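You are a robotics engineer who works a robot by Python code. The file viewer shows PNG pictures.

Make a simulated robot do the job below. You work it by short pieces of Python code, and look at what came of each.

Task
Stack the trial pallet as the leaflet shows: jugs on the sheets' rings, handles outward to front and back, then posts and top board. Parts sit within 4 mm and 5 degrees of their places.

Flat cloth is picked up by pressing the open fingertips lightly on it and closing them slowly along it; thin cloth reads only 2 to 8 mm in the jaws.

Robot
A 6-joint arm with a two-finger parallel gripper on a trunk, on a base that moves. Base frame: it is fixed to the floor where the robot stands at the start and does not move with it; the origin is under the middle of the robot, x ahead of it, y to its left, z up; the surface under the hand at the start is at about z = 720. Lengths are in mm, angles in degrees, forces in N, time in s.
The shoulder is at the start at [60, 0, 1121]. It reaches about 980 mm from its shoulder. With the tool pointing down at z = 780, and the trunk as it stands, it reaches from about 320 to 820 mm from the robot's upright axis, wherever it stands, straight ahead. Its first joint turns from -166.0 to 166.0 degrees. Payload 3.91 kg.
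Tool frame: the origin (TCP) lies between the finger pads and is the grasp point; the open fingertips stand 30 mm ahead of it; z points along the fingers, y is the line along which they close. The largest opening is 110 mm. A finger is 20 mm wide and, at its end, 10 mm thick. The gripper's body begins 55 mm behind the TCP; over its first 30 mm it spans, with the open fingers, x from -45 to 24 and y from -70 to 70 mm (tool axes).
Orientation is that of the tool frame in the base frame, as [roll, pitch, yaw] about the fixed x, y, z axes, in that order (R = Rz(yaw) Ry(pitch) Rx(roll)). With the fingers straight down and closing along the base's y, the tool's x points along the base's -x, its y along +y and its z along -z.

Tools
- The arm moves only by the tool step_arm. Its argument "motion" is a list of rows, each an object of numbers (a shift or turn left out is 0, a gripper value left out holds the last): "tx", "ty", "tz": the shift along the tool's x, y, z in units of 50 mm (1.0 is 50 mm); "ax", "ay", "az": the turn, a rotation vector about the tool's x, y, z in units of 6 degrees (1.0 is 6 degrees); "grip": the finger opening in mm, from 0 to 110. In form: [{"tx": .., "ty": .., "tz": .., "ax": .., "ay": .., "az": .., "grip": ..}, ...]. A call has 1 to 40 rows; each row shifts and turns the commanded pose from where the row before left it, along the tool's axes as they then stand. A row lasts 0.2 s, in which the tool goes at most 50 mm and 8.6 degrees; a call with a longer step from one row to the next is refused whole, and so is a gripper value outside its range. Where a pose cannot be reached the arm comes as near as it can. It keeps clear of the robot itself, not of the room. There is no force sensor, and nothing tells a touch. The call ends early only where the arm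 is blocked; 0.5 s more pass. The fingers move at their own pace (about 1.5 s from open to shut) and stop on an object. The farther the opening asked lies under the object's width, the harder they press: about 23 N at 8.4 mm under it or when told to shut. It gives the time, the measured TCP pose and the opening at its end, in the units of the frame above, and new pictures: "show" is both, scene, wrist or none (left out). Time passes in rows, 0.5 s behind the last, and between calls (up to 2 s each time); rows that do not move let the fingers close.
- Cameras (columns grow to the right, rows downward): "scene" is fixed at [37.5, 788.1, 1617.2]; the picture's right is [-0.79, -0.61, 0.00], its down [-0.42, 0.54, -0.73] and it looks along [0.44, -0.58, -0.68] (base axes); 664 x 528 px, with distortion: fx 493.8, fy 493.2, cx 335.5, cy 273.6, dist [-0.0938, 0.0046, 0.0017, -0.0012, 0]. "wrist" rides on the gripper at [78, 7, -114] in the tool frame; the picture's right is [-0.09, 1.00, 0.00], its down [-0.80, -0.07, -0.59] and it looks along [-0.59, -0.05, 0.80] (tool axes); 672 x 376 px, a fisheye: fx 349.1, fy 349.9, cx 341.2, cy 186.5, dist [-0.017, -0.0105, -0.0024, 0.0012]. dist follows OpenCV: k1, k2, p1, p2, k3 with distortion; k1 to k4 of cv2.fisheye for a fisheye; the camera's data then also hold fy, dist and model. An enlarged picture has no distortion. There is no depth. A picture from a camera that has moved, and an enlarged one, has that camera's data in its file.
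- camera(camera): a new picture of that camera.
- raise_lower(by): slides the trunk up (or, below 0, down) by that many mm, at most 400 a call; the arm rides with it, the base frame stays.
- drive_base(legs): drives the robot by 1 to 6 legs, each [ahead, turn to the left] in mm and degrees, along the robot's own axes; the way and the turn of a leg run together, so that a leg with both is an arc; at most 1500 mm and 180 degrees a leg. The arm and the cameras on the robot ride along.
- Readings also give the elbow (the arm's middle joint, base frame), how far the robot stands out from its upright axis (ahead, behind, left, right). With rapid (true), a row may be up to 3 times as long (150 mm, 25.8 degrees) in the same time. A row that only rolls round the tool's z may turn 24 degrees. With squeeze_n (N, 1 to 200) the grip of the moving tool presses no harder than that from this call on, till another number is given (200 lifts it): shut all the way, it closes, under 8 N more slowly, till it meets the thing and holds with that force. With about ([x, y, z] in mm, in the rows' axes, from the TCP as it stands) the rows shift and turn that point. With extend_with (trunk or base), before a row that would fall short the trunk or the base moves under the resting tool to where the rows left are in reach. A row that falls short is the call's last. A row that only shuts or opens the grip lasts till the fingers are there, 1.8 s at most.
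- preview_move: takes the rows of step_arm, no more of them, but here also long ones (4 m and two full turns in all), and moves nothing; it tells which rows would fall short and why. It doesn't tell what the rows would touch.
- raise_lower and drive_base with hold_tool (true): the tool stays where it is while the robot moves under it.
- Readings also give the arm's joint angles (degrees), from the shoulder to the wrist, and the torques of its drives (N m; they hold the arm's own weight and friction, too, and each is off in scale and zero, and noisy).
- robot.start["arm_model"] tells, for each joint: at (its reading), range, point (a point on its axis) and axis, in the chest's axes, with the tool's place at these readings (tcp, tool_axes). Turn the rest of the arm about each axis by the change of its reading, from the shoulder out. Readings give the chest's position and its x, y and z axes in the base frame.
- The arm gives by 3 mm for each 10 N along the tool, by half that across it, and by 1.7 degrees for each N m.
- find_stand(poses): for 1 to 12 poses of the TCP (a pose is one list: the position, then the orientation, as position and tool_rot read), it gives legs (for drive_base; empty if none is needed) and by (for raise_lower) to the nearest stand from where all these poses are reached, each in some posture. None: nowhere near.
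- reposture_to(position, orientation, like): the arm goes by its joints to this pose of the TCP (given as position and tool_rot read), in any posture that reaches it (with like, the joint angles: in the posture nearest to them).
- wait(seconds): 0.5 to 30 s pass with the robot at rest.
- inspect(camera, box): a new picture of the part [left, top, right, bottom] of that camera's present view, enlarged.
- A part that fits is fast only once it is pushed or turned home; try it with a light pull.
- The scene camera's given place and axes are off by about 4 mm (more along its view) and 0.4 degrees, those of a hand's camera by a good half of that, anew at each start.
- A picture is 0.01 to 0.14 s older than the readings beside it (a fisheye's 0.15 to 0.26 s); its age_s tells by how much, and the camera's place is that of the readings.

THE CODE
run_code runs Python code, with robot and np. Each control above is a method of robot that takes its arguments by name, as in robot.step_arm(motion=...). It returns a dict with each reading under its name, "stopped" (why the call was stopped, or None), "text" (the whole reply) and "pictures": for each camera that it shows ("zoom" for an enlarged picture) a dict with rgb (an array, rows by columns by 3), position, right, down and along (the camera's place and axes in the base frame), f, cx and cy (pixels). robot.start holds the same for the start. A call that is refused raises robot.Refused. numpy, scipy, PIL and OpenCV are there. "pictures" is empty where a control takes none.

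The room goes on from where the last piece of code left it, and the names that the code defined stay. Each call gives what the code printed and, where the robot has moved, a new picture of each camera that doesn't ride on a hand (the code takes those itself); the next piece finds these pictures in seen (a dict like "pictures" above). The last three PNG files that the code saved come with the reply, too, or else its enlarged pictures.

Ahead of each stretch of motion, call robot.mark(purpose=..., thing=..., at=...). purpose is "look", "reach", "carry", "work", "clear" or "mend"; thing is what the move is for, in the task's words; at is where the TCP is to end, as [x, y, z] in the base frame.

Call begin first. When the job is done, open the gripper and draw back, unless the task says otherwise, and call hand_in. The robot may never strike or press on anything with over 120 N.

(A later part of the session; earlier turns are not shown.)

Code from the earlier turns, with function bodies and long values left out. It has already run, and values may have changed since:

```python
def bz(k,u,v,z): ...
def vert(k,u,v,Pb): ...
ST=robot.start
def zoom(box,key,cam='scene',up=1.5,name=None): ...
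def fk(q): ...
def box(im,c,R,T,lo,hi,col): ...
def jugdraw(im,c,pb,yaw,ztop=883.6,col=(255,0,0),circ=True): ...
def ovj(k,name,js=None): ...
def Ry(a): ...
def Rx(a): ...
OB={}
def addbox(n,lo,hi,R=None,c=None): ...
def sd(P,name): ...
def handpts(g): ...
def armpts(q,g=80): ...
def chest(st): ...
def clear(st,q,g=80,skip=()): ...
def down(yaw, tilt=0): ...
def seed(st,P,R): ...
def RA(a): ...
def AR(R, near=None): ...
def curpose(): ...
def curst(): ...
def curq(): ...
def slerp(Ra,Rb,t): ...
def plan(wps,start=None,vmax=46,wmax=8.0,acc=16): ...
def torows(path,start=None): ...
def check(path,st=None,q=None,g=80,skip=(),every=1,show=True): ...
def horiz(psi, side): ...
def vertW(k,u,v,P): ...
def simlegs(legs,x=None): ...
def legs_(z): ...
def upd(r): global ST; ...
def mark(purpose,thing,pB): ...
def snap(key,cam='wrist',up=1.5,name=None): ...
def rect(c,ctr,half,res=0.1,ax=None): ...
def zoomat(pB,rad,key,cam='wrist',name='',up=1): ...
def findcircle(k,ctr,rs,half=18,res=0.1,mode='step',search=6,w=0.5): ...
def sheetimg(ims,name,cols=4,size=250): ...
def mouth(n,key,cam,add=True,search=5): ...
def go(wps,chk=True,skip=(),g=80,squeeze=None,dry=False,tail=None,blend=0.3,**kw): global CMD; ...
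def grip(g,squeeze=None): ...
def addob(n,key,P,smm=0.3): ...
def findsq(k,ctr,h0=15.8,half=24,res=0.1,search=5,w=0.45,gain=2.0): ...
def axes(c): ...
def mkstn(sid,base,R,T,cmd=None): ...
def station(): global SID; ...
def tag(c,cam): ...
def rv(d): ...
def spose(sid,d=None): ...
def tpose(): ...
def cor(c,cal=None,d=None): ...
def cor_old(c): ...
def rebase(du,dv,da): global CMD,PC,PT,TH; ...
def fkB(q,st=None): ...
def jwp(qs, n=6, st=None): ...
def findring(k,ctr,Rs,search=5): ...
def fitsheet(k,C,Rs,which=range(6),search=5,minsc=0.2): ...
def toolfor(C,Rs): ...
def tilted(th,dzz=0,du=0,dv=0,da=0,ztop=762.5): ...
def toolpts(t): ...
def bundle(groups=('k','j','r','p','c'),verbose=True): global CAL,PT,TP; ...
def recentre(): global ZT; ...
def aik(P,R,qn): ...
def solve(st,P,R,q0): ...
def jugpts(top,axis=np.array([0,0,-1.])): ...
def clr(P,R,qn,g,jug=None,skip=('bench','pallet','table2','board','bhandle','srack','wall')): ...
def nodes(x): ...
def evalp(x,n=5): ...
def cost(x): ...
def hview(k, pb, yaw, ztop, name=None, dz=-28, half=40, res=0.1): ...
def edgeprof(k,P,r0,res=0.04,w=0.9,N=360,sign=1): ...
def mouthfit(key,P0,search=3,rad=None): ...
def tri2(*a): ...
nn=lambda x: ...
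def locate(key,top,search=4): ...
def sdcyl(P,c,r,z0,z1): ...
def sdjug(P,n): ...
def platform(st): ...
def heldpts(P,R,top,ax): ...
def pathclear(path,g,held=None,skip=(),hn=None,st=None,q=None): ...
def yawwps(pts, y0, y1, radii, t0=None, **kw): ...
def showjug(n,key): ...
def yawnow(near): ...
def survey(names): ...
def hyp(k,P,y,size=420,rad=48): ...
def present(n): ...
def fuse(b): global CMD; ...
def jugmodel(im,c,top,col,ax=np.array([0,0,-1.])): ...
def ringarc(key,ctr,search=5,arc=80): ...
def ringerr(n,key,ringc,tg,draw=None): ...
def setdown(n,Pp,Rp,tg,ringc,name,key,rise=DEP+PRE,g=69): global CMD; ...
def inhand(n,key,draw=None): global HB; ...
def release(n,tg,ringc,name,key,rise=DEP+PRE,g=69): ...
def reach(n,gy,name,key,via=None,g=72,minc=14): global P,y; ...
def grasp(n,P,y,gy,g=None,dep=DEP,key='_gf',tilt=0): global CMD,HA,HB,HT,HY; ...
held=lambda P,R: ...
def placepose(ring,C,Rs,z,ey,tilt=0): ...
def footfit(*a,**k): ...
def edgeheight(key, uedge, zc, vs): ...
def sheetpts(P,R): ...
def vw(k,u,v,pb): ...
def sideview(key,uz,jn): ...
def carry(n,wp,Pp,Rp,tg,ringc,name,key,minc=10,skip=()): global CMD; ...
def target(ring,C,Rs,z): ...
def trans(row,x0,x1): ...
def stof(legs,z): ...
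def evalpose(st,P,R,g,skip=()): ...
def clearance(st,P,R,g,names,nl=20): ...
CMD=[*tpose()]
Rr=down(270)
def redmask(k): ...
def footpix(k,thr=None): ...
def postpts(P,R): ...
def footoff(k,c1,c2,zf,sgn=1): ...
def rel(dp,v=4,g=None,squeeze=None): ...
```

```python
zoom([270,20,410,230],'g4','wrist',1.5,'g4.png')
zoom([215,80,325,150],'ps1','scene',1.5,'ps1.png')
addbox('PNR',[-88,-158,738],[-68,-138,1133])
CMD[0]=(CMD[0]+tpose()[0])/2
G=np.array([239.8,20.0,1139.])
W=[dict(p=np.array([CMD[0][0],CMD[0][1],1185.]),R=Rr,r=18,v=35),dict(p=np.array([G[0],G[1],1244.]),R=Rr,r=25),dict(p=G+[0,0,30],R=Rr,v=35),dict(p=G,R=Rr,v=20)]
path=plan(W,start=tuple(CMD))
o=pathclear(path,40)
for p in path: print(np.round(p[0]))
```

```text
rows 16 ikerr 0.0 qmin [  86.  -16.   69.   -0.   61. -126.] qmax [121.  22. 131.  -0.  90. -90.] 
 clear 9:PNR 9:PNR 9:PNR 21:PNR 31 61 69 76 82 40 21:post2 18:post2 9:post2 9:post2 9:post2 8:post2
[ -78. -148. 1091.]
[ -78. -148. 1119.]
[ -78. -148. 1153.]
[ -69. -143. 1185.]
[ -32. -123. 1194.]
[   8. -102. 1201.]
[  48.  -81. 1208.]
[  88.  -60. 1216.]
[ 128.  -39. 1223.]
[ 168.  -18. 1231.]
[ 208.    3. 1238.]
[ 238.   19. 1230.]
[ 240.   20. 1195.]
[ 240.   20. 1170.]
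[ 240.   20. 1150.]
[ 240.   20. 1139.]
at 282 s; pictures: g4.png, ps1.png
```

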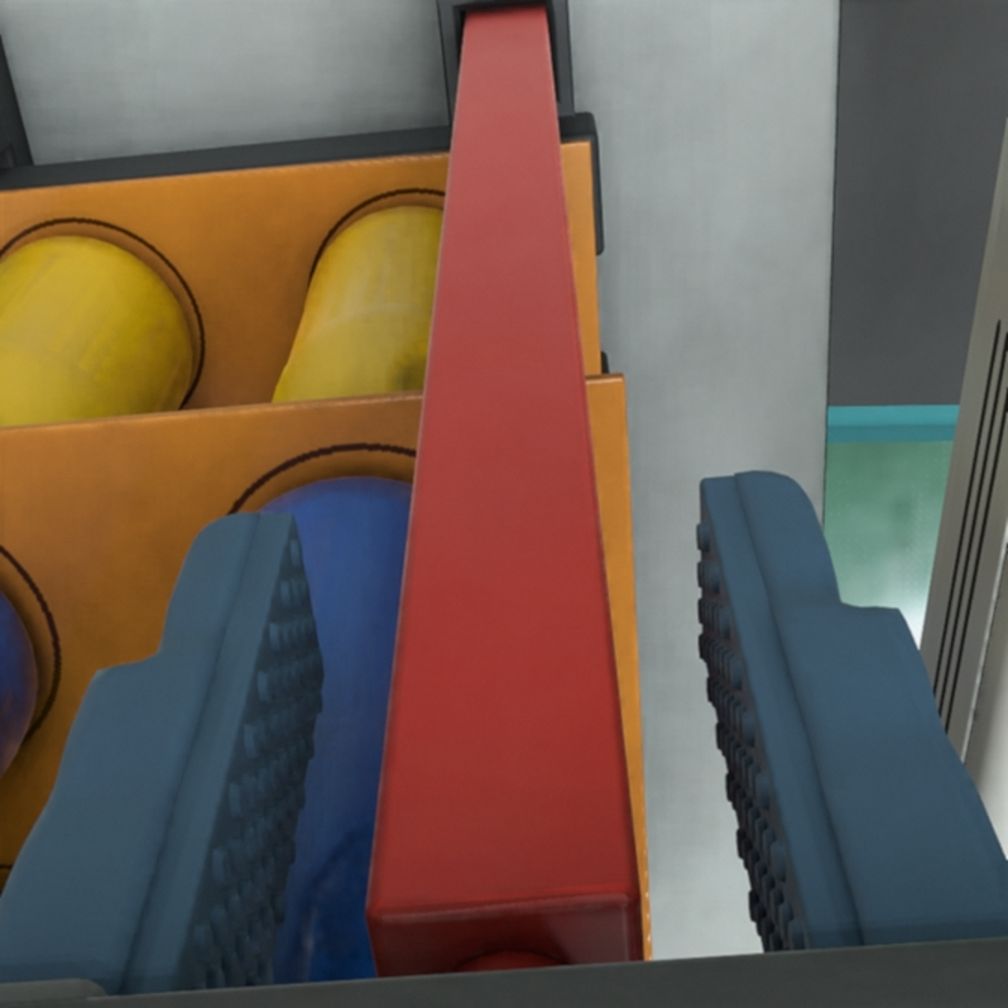

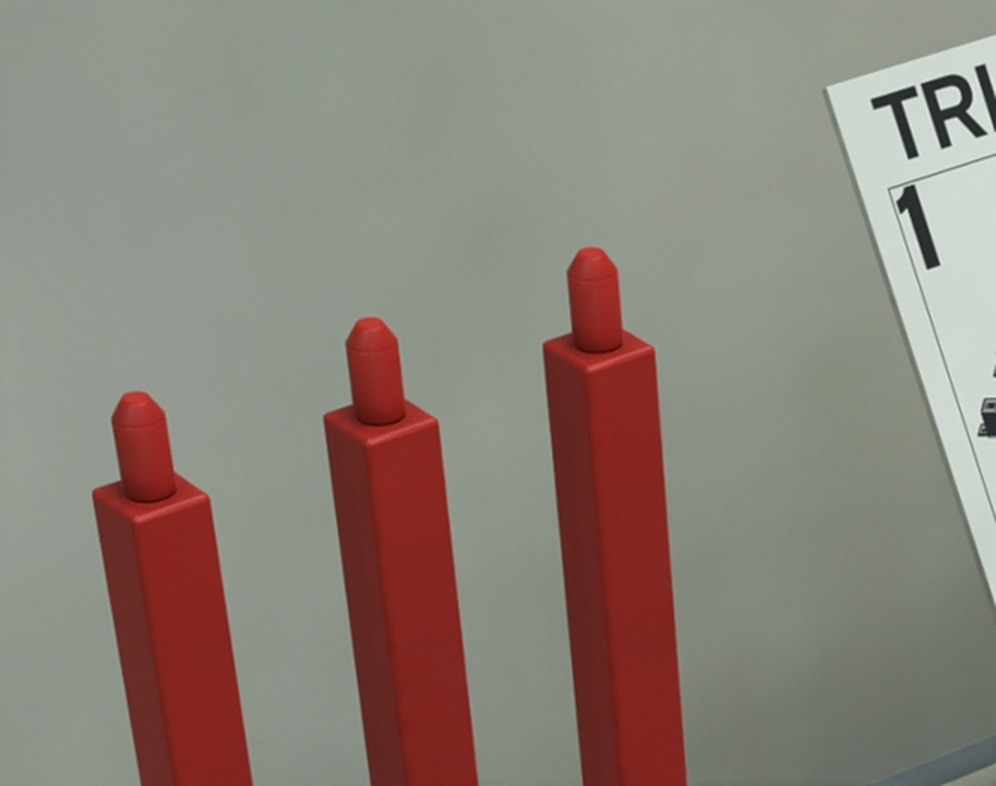

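```python
G=np.array([240.2,19.0,1139.])
W=[dict(p=np.array([CMD[0][0],CMD[0][1],1185.]),R=Rr,r=18,v=35),dict(p=np.array([G[0],G[1],1246.]),R=Rr,r=25),dict(p=G+[0,0,30],R=Rr,v=35),dict(p=G,R=Rr,v=20)]
mark('reach','post',G)
r=go(W,chk=False); fuse(.5)
```

```text
t 285.8 stopped None pB [ 239.63   18.56 1139.7 ] ang [-90.17  -0.    -0.1 ] grip 39.3 q [ 85.9  22.1  81.9  -0.1  76.  -90.2]
  read-cmd [-0.57 -0.44  0.7 ] [-0.1   0.   -0.17]
at 286 s; pictures: scene
```

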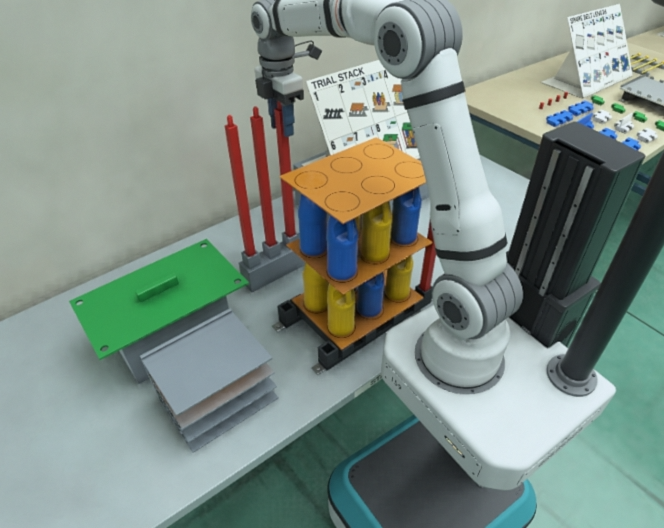

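```python
print(tpose()[0],CMD[0])
zoom([270,20,410,230],'g1','wrist',1.5,'g1.png')
zoom([400,110,490,200],'g7','scene',1.5,'g7.png')
```

```text
[ 240.14   19.23 1139.54] [ 240.17   19.11 1139.27]
at 286 s; pictures: g1.png, g7.png
```

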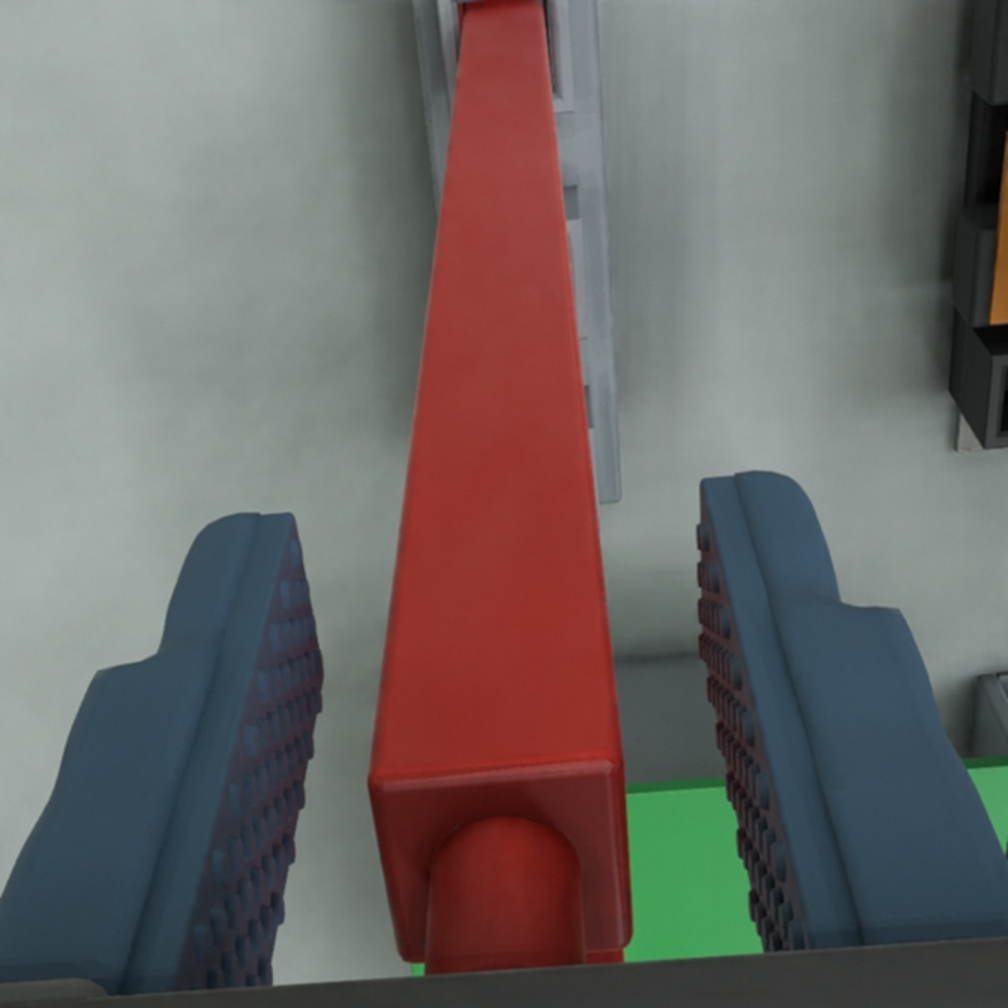

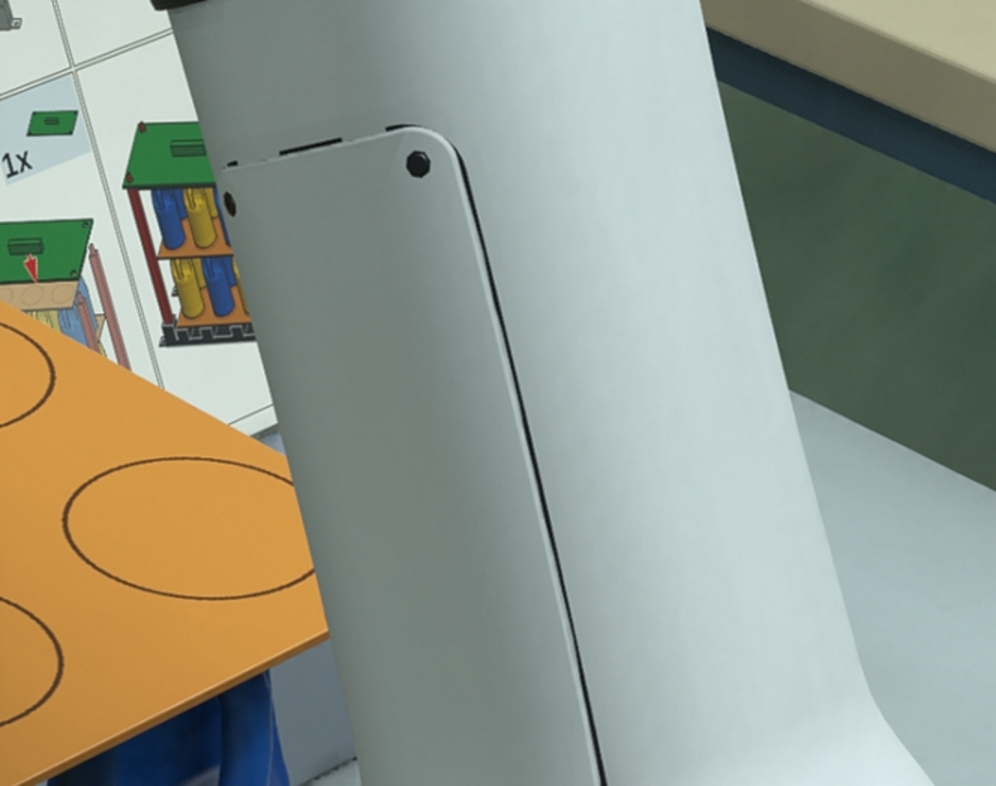

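```python
grip(0,squeeze=200)
pt,Rt=tpose(); LP=(pt[2]+1139.5)/2-790.8; print(pt,LP)
del OB['post2']
Hv=np.array([78,-148,773.6+8+LP])
W=[dict(p=CMD[0]+[0,0,62],R=Rr,v=24,r=14),dict(p=np.array([140,-172,1160.]),R=Rr,r=45),dict(p=Hv+[8,-8,6],R=Rr,r=10,v=30),dict(p=Hv,R=Rr,v=12)]
path=plan(W,start=tuple(CMD))
o=pathclear(path,20,postpts)
for p in path: print(np.round(p[0]))
```

```text
t 287.0 stopped None pB [ 239.75   18.49 1139.5 ] ang [-89.67   0.1   -0.1 ] grip 19.4 q [ 85.9  22.1  82.   -0.1  76.  -90.7]
[ 240.36   19.32 1139.29] 348.5955281337558
rows 12 ikerr 0.0 qmin [  86.    5.   74.   -0.   68. -114.] qmax [110.  22. 107.  -0.  84. -90.] 
 clear -36:prack -13:prack 9:prack 9:prack 3:prack 23:prack 56 43 22:pallet 6:pallet 0:pallet -4:pallet
[ 240.   19. 1151.]
[ 240.   19. 1173.]
[ 239.   17. 1196.]
[ 226.   -8. 1195.]
[ 206.  -46. 1187.]
[ 186.  -84. 1179.]
[ 166. -123. 1171.]
[ 144. -156. 1162.]
[ 119. -165. 1151.]
[  96. -159. 1140.]
[  84. -154. 1134.]
[  78. -148. 1130.]
at 287 s; pictures: scene
```

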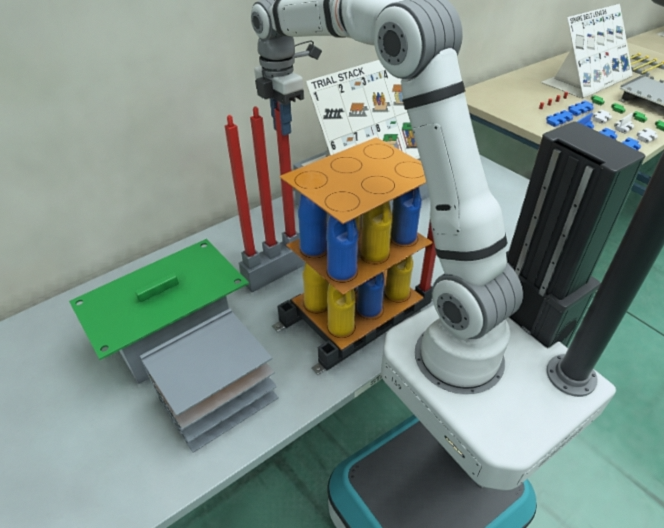

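```python
Hv=np.array([78,-148,773.6+9+LP])
W=[dict(p=CMD[0]+[0,0,68],R=Rr,v=24,r=12),dict(p=np.array([140,-174,1162.]),R=Rr,r=45),dict(p=Hv+[8,-8,7],R=Rr,r=10,v=30),dict(p=Hv,R=Rr,v=10)]
mark('carry','post',np.array([78,-148,738.5+LP]))
r=go(W,chk=False); fuse(.3)
```

```text
t 290.0 stopped None pB [  76.87 -148.7  1131.8 ] ang [-89.57   0.1   -0.1 ] grip 19.4 q [ 109.2    4.3  107.2   -0.1   68.5 -114. ]
  read-cmd [-1.13 -0.7   0.6 ] [-0.1  -0.1   0.43]
at 290 s; pictures: scene
```

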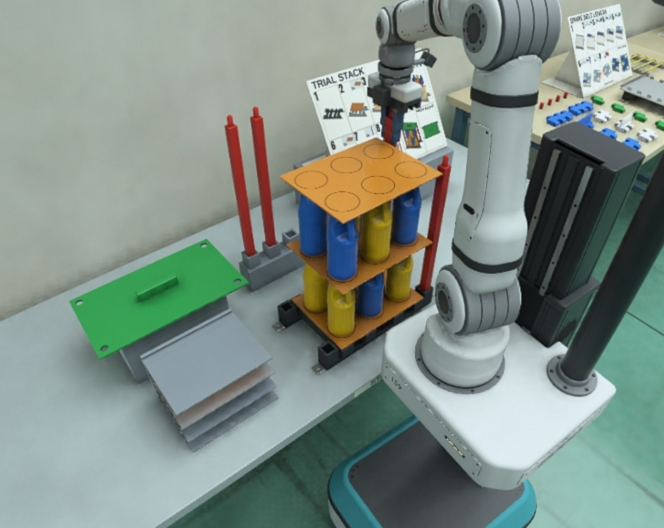

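```python
print(tpose()[0],CMD[0]); print(ST['joint torques'])
zoom([270,20,410,230],'g4','wrist',1.5,'g4.png')
zoom([308,0,368,40],'g5','wrist',1.5,'g5.png')
print(footpix('g5'))
```

```text
[  77.49 -148.39 1131.92] [  77.85 -148.12 1131.41]
[-0.11, -11.38, 0.25, -9.48, 0.01, 0.07, 0.0]
[(np.float64(438.3784623802616), np.float64(455.3730811998341)), (np.float64(615.7083257041127), np.float64(438.5788243055019))]
at 290 s; pictures: g4.png, g5.png
```

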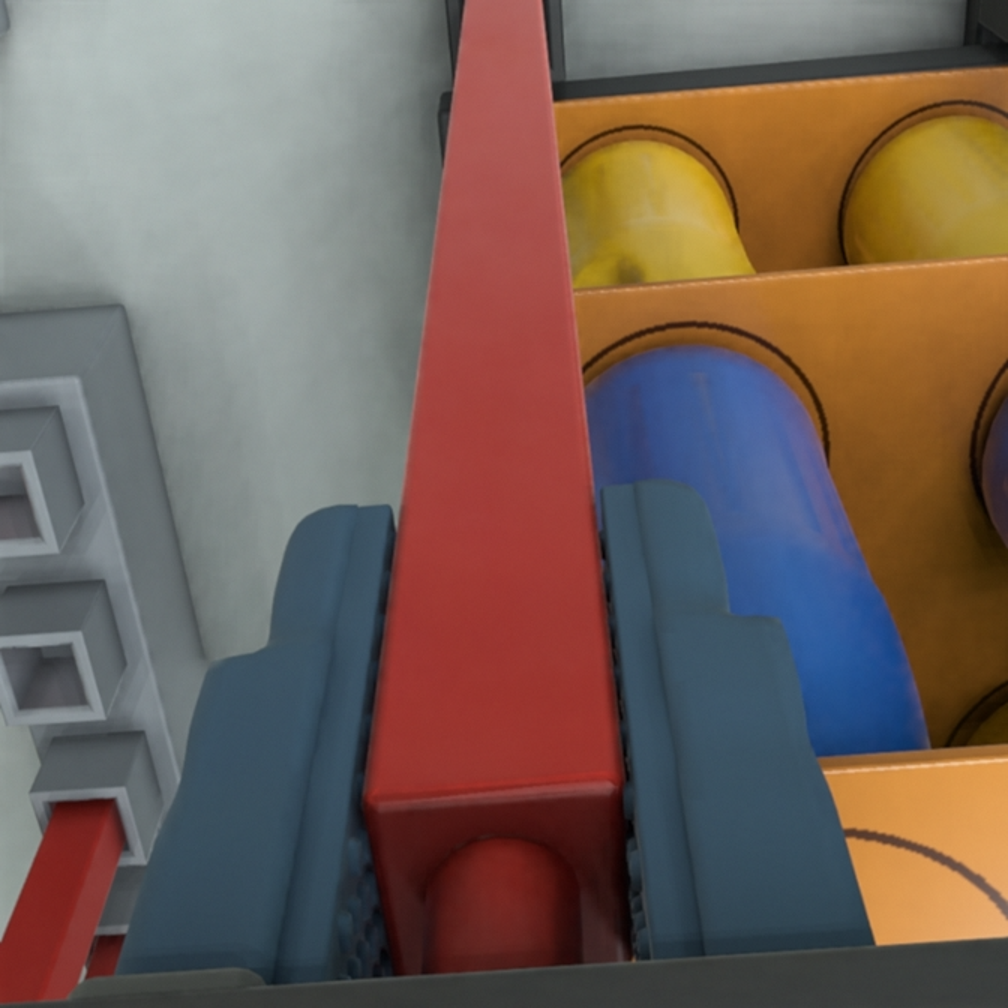

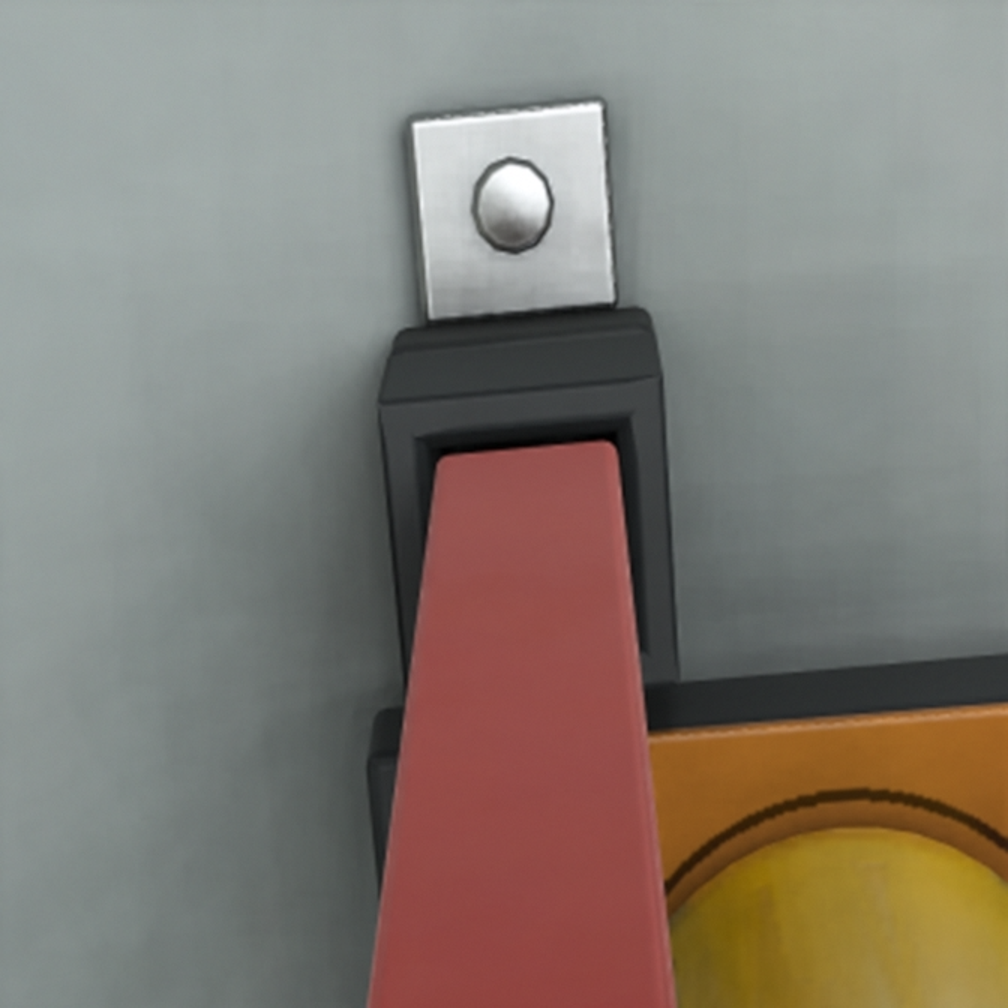

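```python
pt,Rt=tpose()
o=footoff('g5',(379,405),(663,374),pt[2]-LP)
print(Rt)
zoom([400,110,490,200],'g7','scene',1.5,'g7.png')
```

```text
sock w 31.7 foot w 19.5 off [-0.36 -1.73  9.72] yaw -0.69
[[ 0.01 -1.    0.  ]
 [-1.   -0.01 -0.  ]
 [ 0.   -0.   -1.  ]]
at 290 s; pictures: g7.png
```

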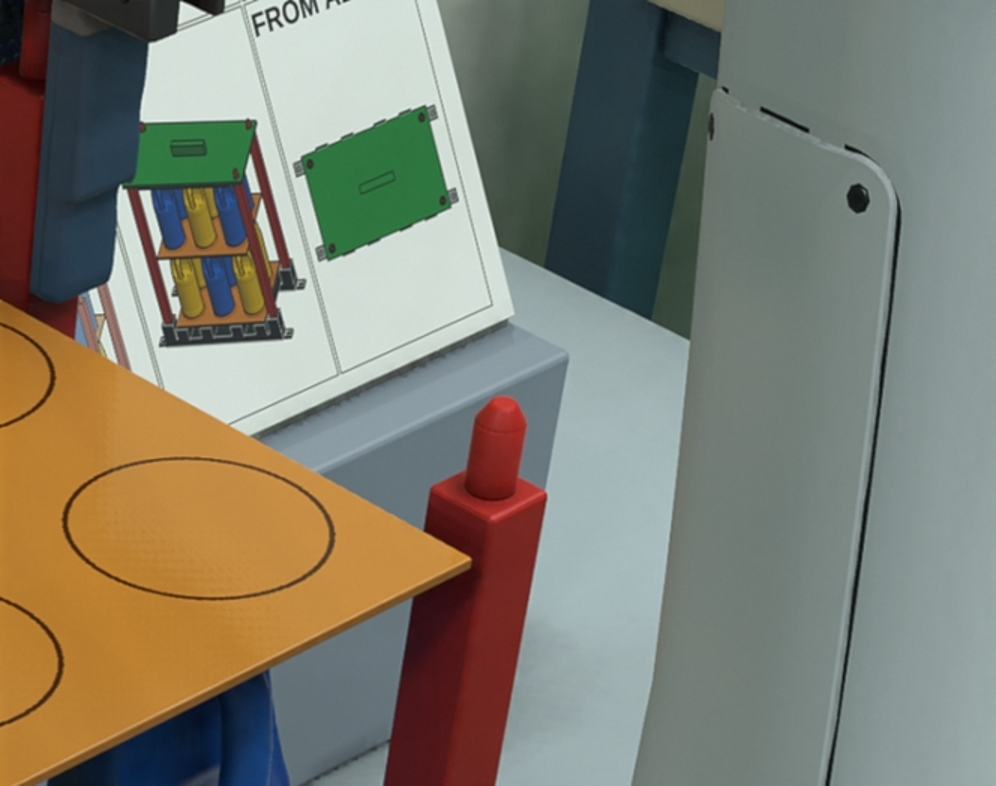

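```python
print('NR tip',bz('g7',504,402,1132.6),[bz('g7',u,v,1110.4) for u,v in [(429,488),(492,521),(548,494)]])
p0=CMD[0].copy()
r=go([dict(p=p0+[0.3,1.3,-5],R=CMD[1].copy(),v=5,r=2),dict(p=p0+[0.3,1.3,-20],R=CMD[1].copy(),v=6)],chk=False,blend=0)
print(ST['joint torques'])
```

```text
NR tip [ -78.33 -148.21 1132.6 ] [array([ -69.63, -137.25, 1110.4 ]), array([ -88.61, -137.72, 1110.4 ]), array([ -88.71, -156.67, 1110.4 ])]
t 291.3 stopped None pB [  77.26 -147.37 1110.9 ] ang [-89.57   0.1   -0.1 ] grip 19.4 q [ 109.1    5.2  109.3   -0.1   65.4 -113.8]
  read-cmd [-0.88 -0.56 -0.51] [-0.07 -0.09  0.34]
[0.23, -11.47, 0.49, -8.56, 0.11, 0.04, -0.03]
at 291 s; pictures: scene
```

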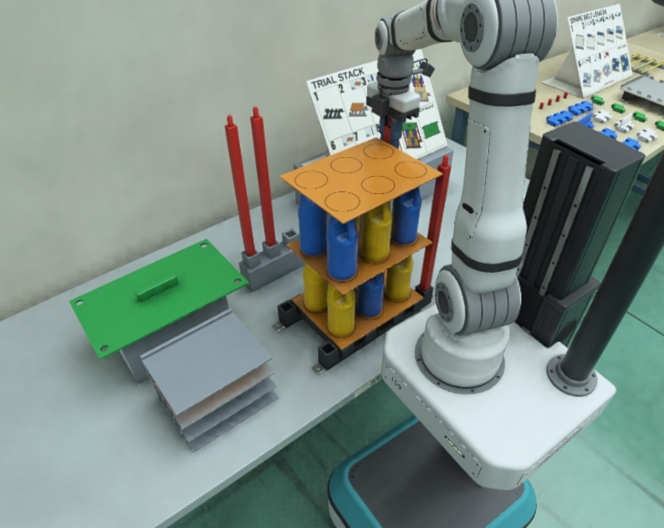

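```python
print(tpose()[0],CMD[0]); print(ST['joint torques'])
zoom([308,0,368,40],'g5','wrist',1.5,'g5.png')
```

```text
[  77.72 -147.09 1111.51] [  78.15 -146.82 1111.41]
[0.23, -11.47, 0.49, -8.56, 0.11, 0.04, -0.03]
at 291 s; pictures: g5.png
```

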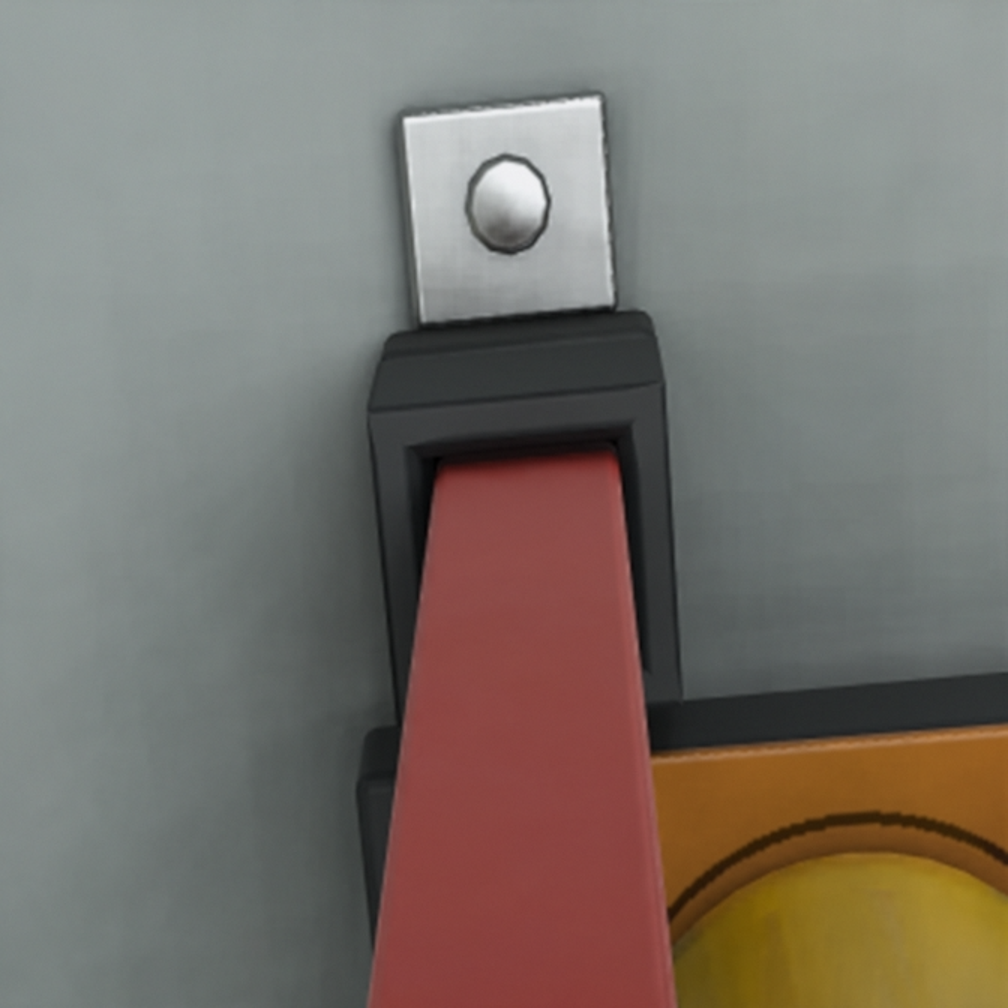

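```python
p0=CMD[0].copy()
tgt=np.array([p0[0],p0[1]-0.7,1062.])
mark('work','post',np.array([78,-148,1078.]))
r=go([dict(p=np.r_[tgt[:2],1090],R=CMD[1].copy(),v=9),dict(p=tgt,R=CMD[1].copy(),v=6)],chk=False,blend=0)
print(ST['joint torques'])
```

```text
t 293.4 stopped None pB [  77.46 -147.74 1076.7 ] ang [-89.57   0.2   -0.1 ] grip 19.5 q [ 109.1    7.3  112.8   -0.1   59.8 -113.8]
  read-cmd [-0.69 -0.22 14.7 ] [-0.07 -0.19  0.34]
[1.11, 1.54, 0.73, 2.49, 0.01, -0.12, -0.11]
at 293 s; pictures: scene
```

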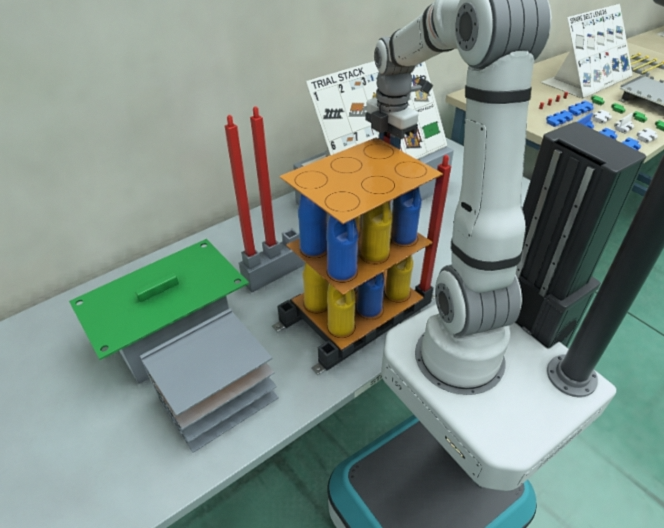

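```python
print(tpose()[0],CMD[0]); print(ST['joint torques'], ST['elbow'], ST['chest position'])
zoom([270,20,410,230],'g4','wrist',1.5,'g4.png')
zoom([360,85,430,165],'g7','scene',1.5,'g7.png')
```

```text
[  78.28 -147.53 1076.69] [  78.15 -147.52 1062.  ]
[1.11, 1.54, 0.73, 2.49, 0.01, -0.12, -0.11] [270.9, 153.4, 1434.2] [179.7, 150.2, 1040.7]
at 293 s; pictures: g4.png, g7.png
```

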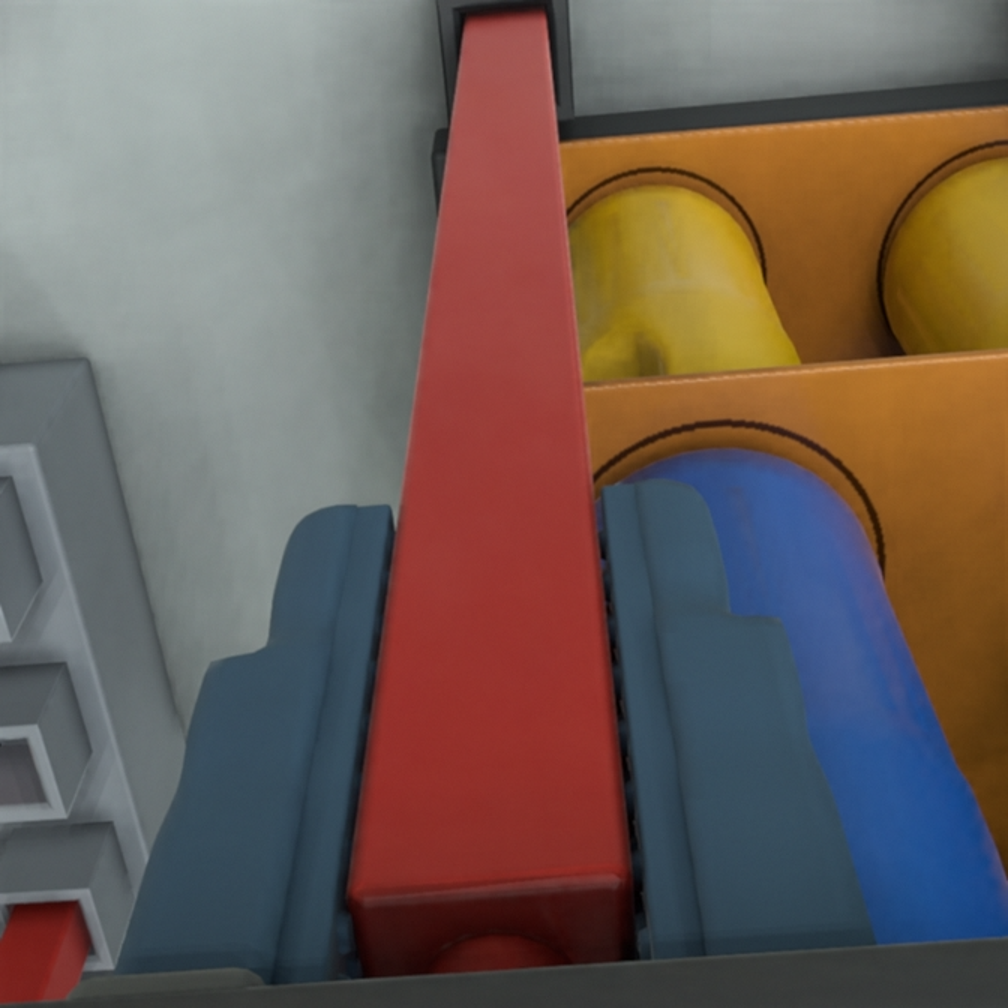

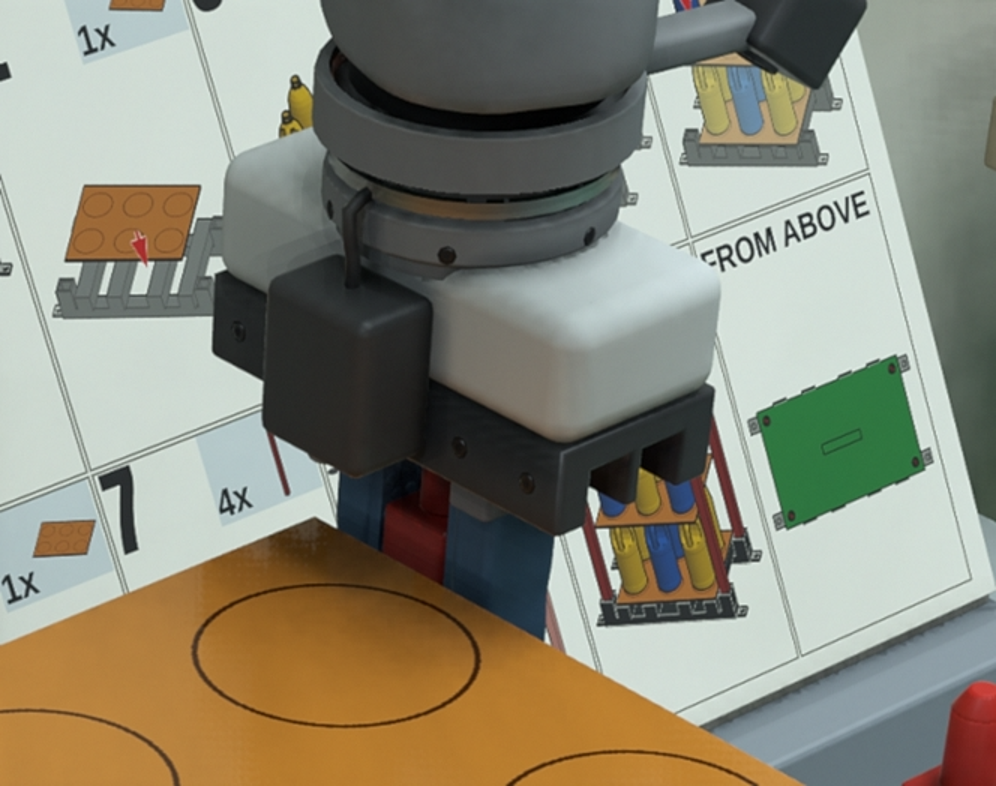

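```python
rel([0,0,14.7+3.0],v=7)
```

```text
t 294.3 stopped None pB [  76.72 -148.95 1078.5 ] ang [-89.57   0.3   -0.2 ] grip 19.4 q [ 109.1    6.7  112.8   -0.1   60.1 -113.8]
  read-cmd [-1.43 -1.43 -1.2 ] [-0.17 -0.29  0.34]
   torques [0.12, -12.71, 0.35, -8.1, 0.16, 0.45, -0.03]
at 294 s; pictures: scene
```

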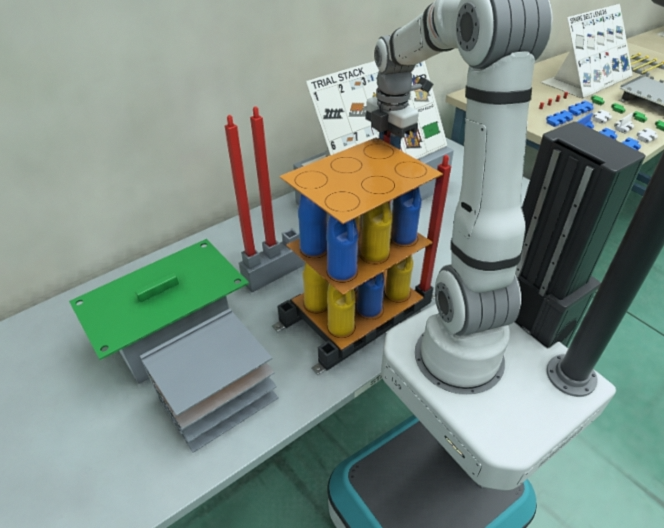

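```python
print(tpose()[0],CMD[0]); print(ST['joint torques'])
zoom([270,20,410,230],'g4','wrist',1.5,'g4.png')
zoom([360,85,430,165],'g7','scene',1.5,'g7.png')
```

```text
[  77.49 -147.37 1079.41] [  78.15 -147.52 1079.7 ]
[0.12, -12.71, 0.35, -8.1, 0.16, 0.45, -0.03]
at 294 s; pictures: g4.png, g7.png
```

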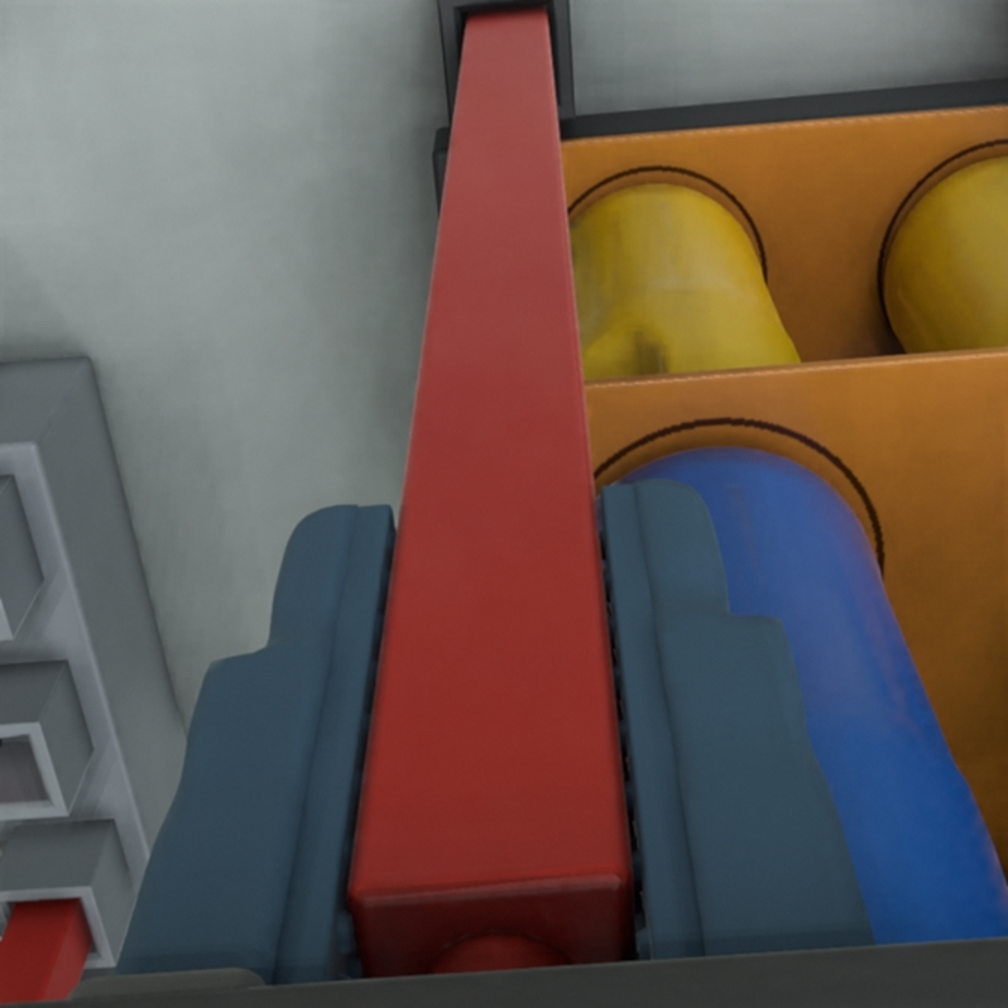

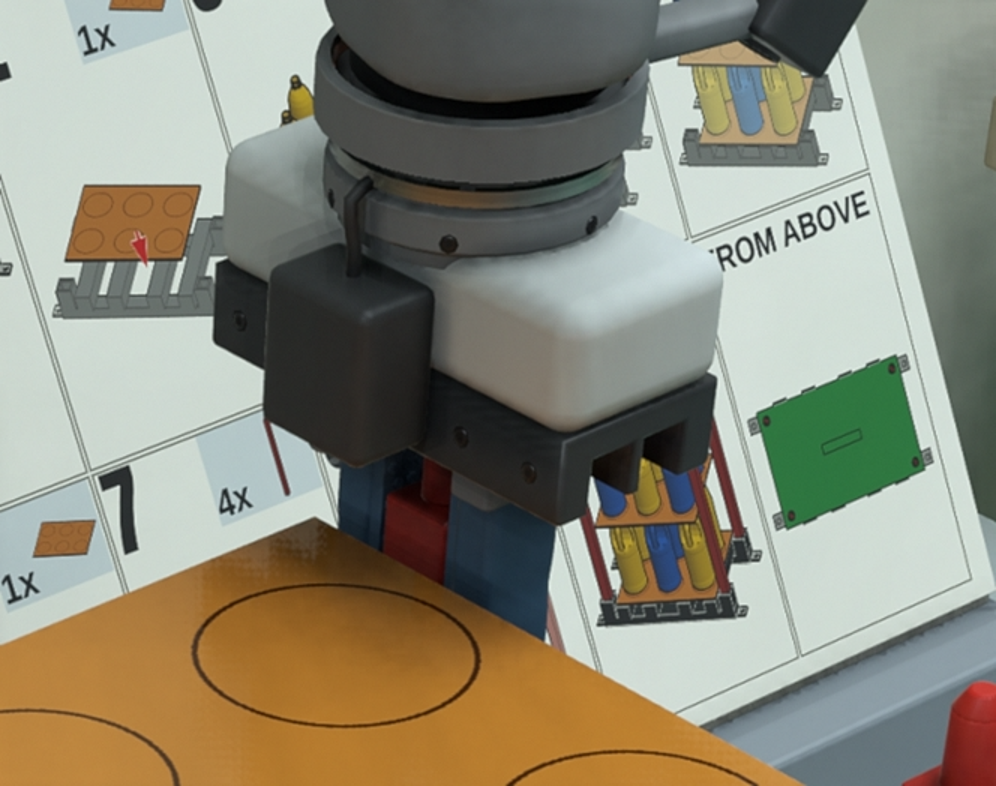

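```python
rel([0,-0.3,-3.2],v=4)
mark('clear','post',np.array([78,-148,1185.]))
grip(40)
print(tpose()[0],CMD[0])
```

```text
t 294.9 stopped None pB [  77.98 -148.64 1076.5 ] ang [-89.67  -0.    -0.1 ] grip 19.4 q [ 109.2    7.2  112.6    0.    60.1 -114. ]
  read-cmd [-0.16 -0.82  0.  ] [-0.07  0.01  0.24]
   torques [0.69, -11.47, 0.6, -8.43, 0.13, 0.4, -0.11]
t 295.4 stopped None pB [  77.98 -148.64 1076.3 ] ang [-89.67  -0.    -0.1 ] grip 39.4 q [ 109.2    7.2  112.7    0.    60.1 -114. ]
[  78.78 -148.4  1076.54] [  78.15 -147.82 1076.5 ]
at 295 s; pictures: scene
```

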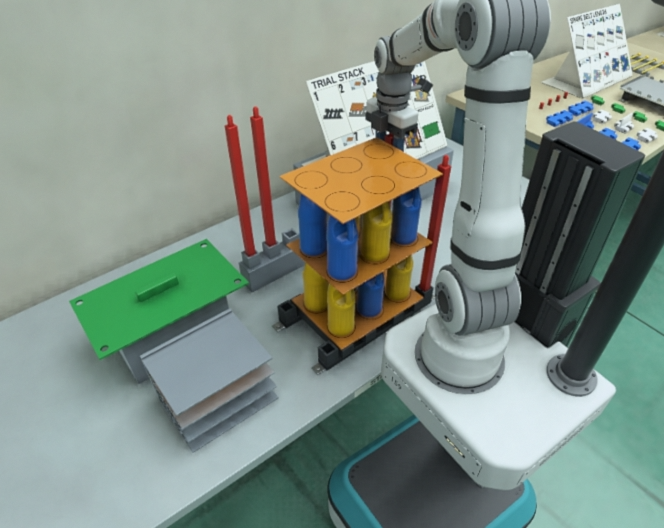

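```python
zoom([270,20,410,230],'g4','wrist',1.5,'g4.png')
zoom([215,80,325,150],'ps1','scene',1.5,'ps1.png')
addbox('PFR',[68,-158,738],[88,-138,1133])
CMD[0]=(CMD[0]+tpose()[0])/2
G=np.array([240.2,79.2,1139.])
W=[dict(p=np.array([CMD[0][0],CMD[0][1],1185.]),R=Rr,r=18,v=35),dict(p=np.array([G[0],G[1],1246.]),R=Rr,r=25),dict(p=G+[0,0,30],R=Rr,v=35),dict(p=G,R=Rr,v=20)]
path=plan(W,start=tuple(CMD))
o=pathclear(path,40)
for p in path: print(np.round(p[0]))
```

```text
rows 15 ikerr 0.0 qmin [  80.    3.   69.   -0.   62. -113.] qmax [109.  23. 112.  -0.  90. -84.] 
 clear 9:PFR 9:PFR 9:PFR 19:PFR 32 63 78 75 39 24:post1 15:post1 9:post1 9:post1 9:post1 8:post1
[  78. -148. 1088.]
[  78. -148. 1113.]
[  78. -148. 1147.]
[  80. -146. 1180.]
[ 101. -116. 1194.]
[ 126.  -81. 1203.]
[ 151.  -46. 1212.]
[ 176.  -11. 1222.]
[ 201.   24. 1231.]
[ 225.   59. 1240.]
[ 240.   79. 1225.]
[ 240.   79. 1192.]
[ 240.   79. 1168.]
[ 240.   79. 1149.]
[ 240.   79. 1139.]
at 295 s; pictures: g4.png, ps1.png
```

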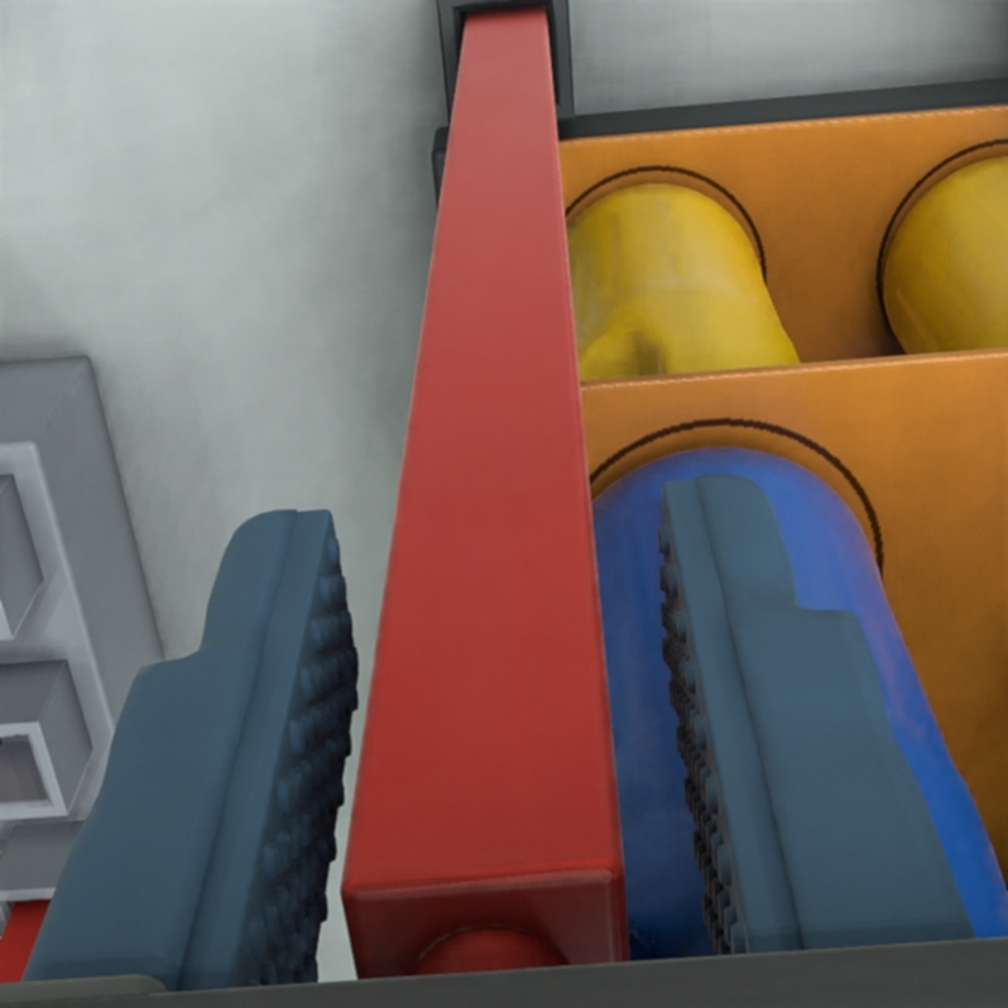

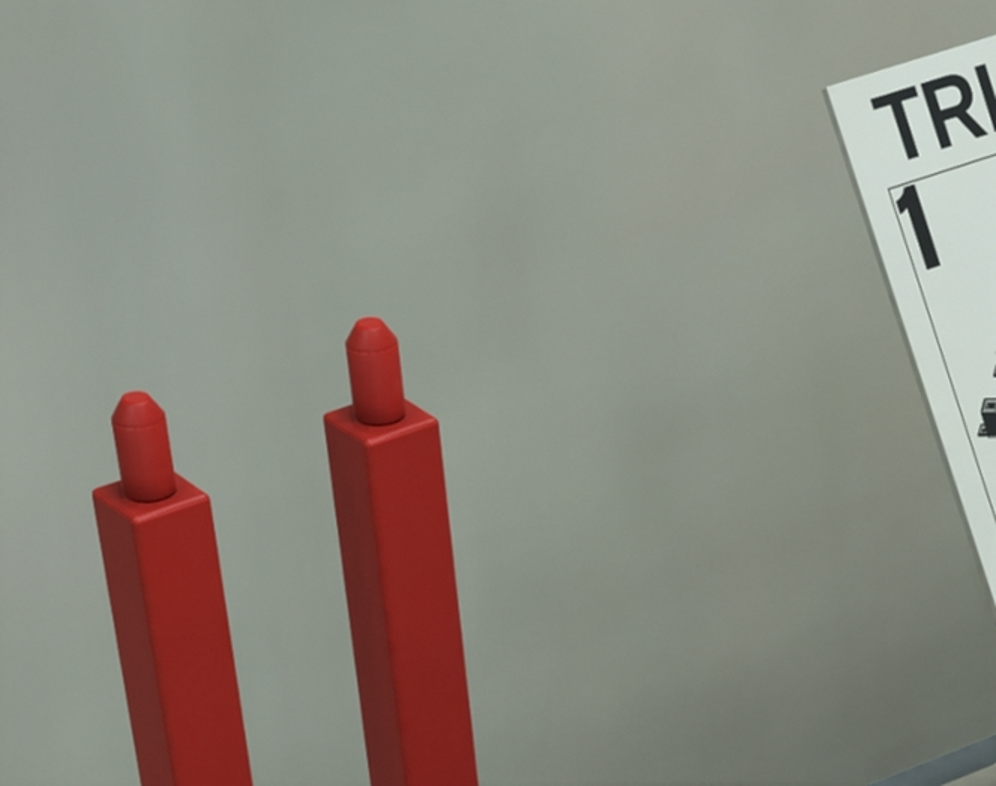

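```python
mark('reach','post',G)
r=go(W,chk=False); fuse(.5)
```

```text
t 298.9 stopped None pB [ 241.07   81.78 1138.3 ] ang [-89.67  -0.    -0.1 ] grip 39.4 q [ 79.5  22.6  81.5   0.   75.9 -84.3]
  read-cmd [ 0.87  2.58 -0.7 ] [-0.1  -0.    0.33]
at 299 s; pictures: scene
```

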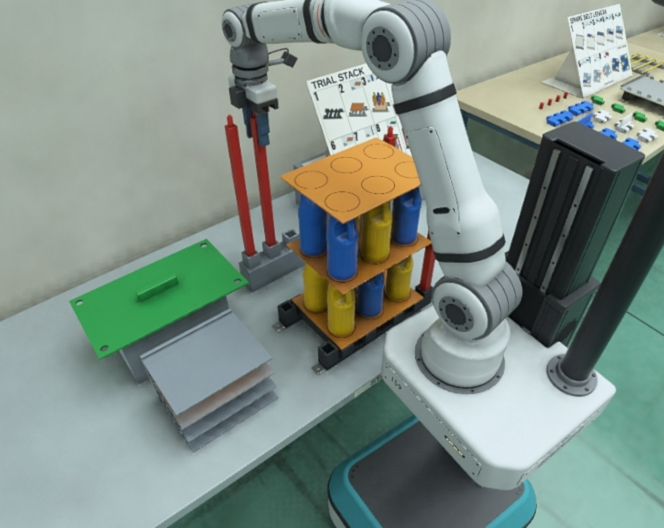

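```python
print(tpose()[0],CMD[0])
zoom([270,20,410,230],'g1','wrist',1.5,'g1.png')
zoomat(np.array([-78,148,785.]),45,'kNL','scene','kNL.png',1.5)
zoomat(np.array([78,148,785.]),45,'kFL','scene','kFL.png',1.5)
```

```text
[ 240.93   81.37 1138.01] [ 240.56   80.28 1138.51]
at 299 s; pictures: g1.png, kNL.png, kFL.png
```

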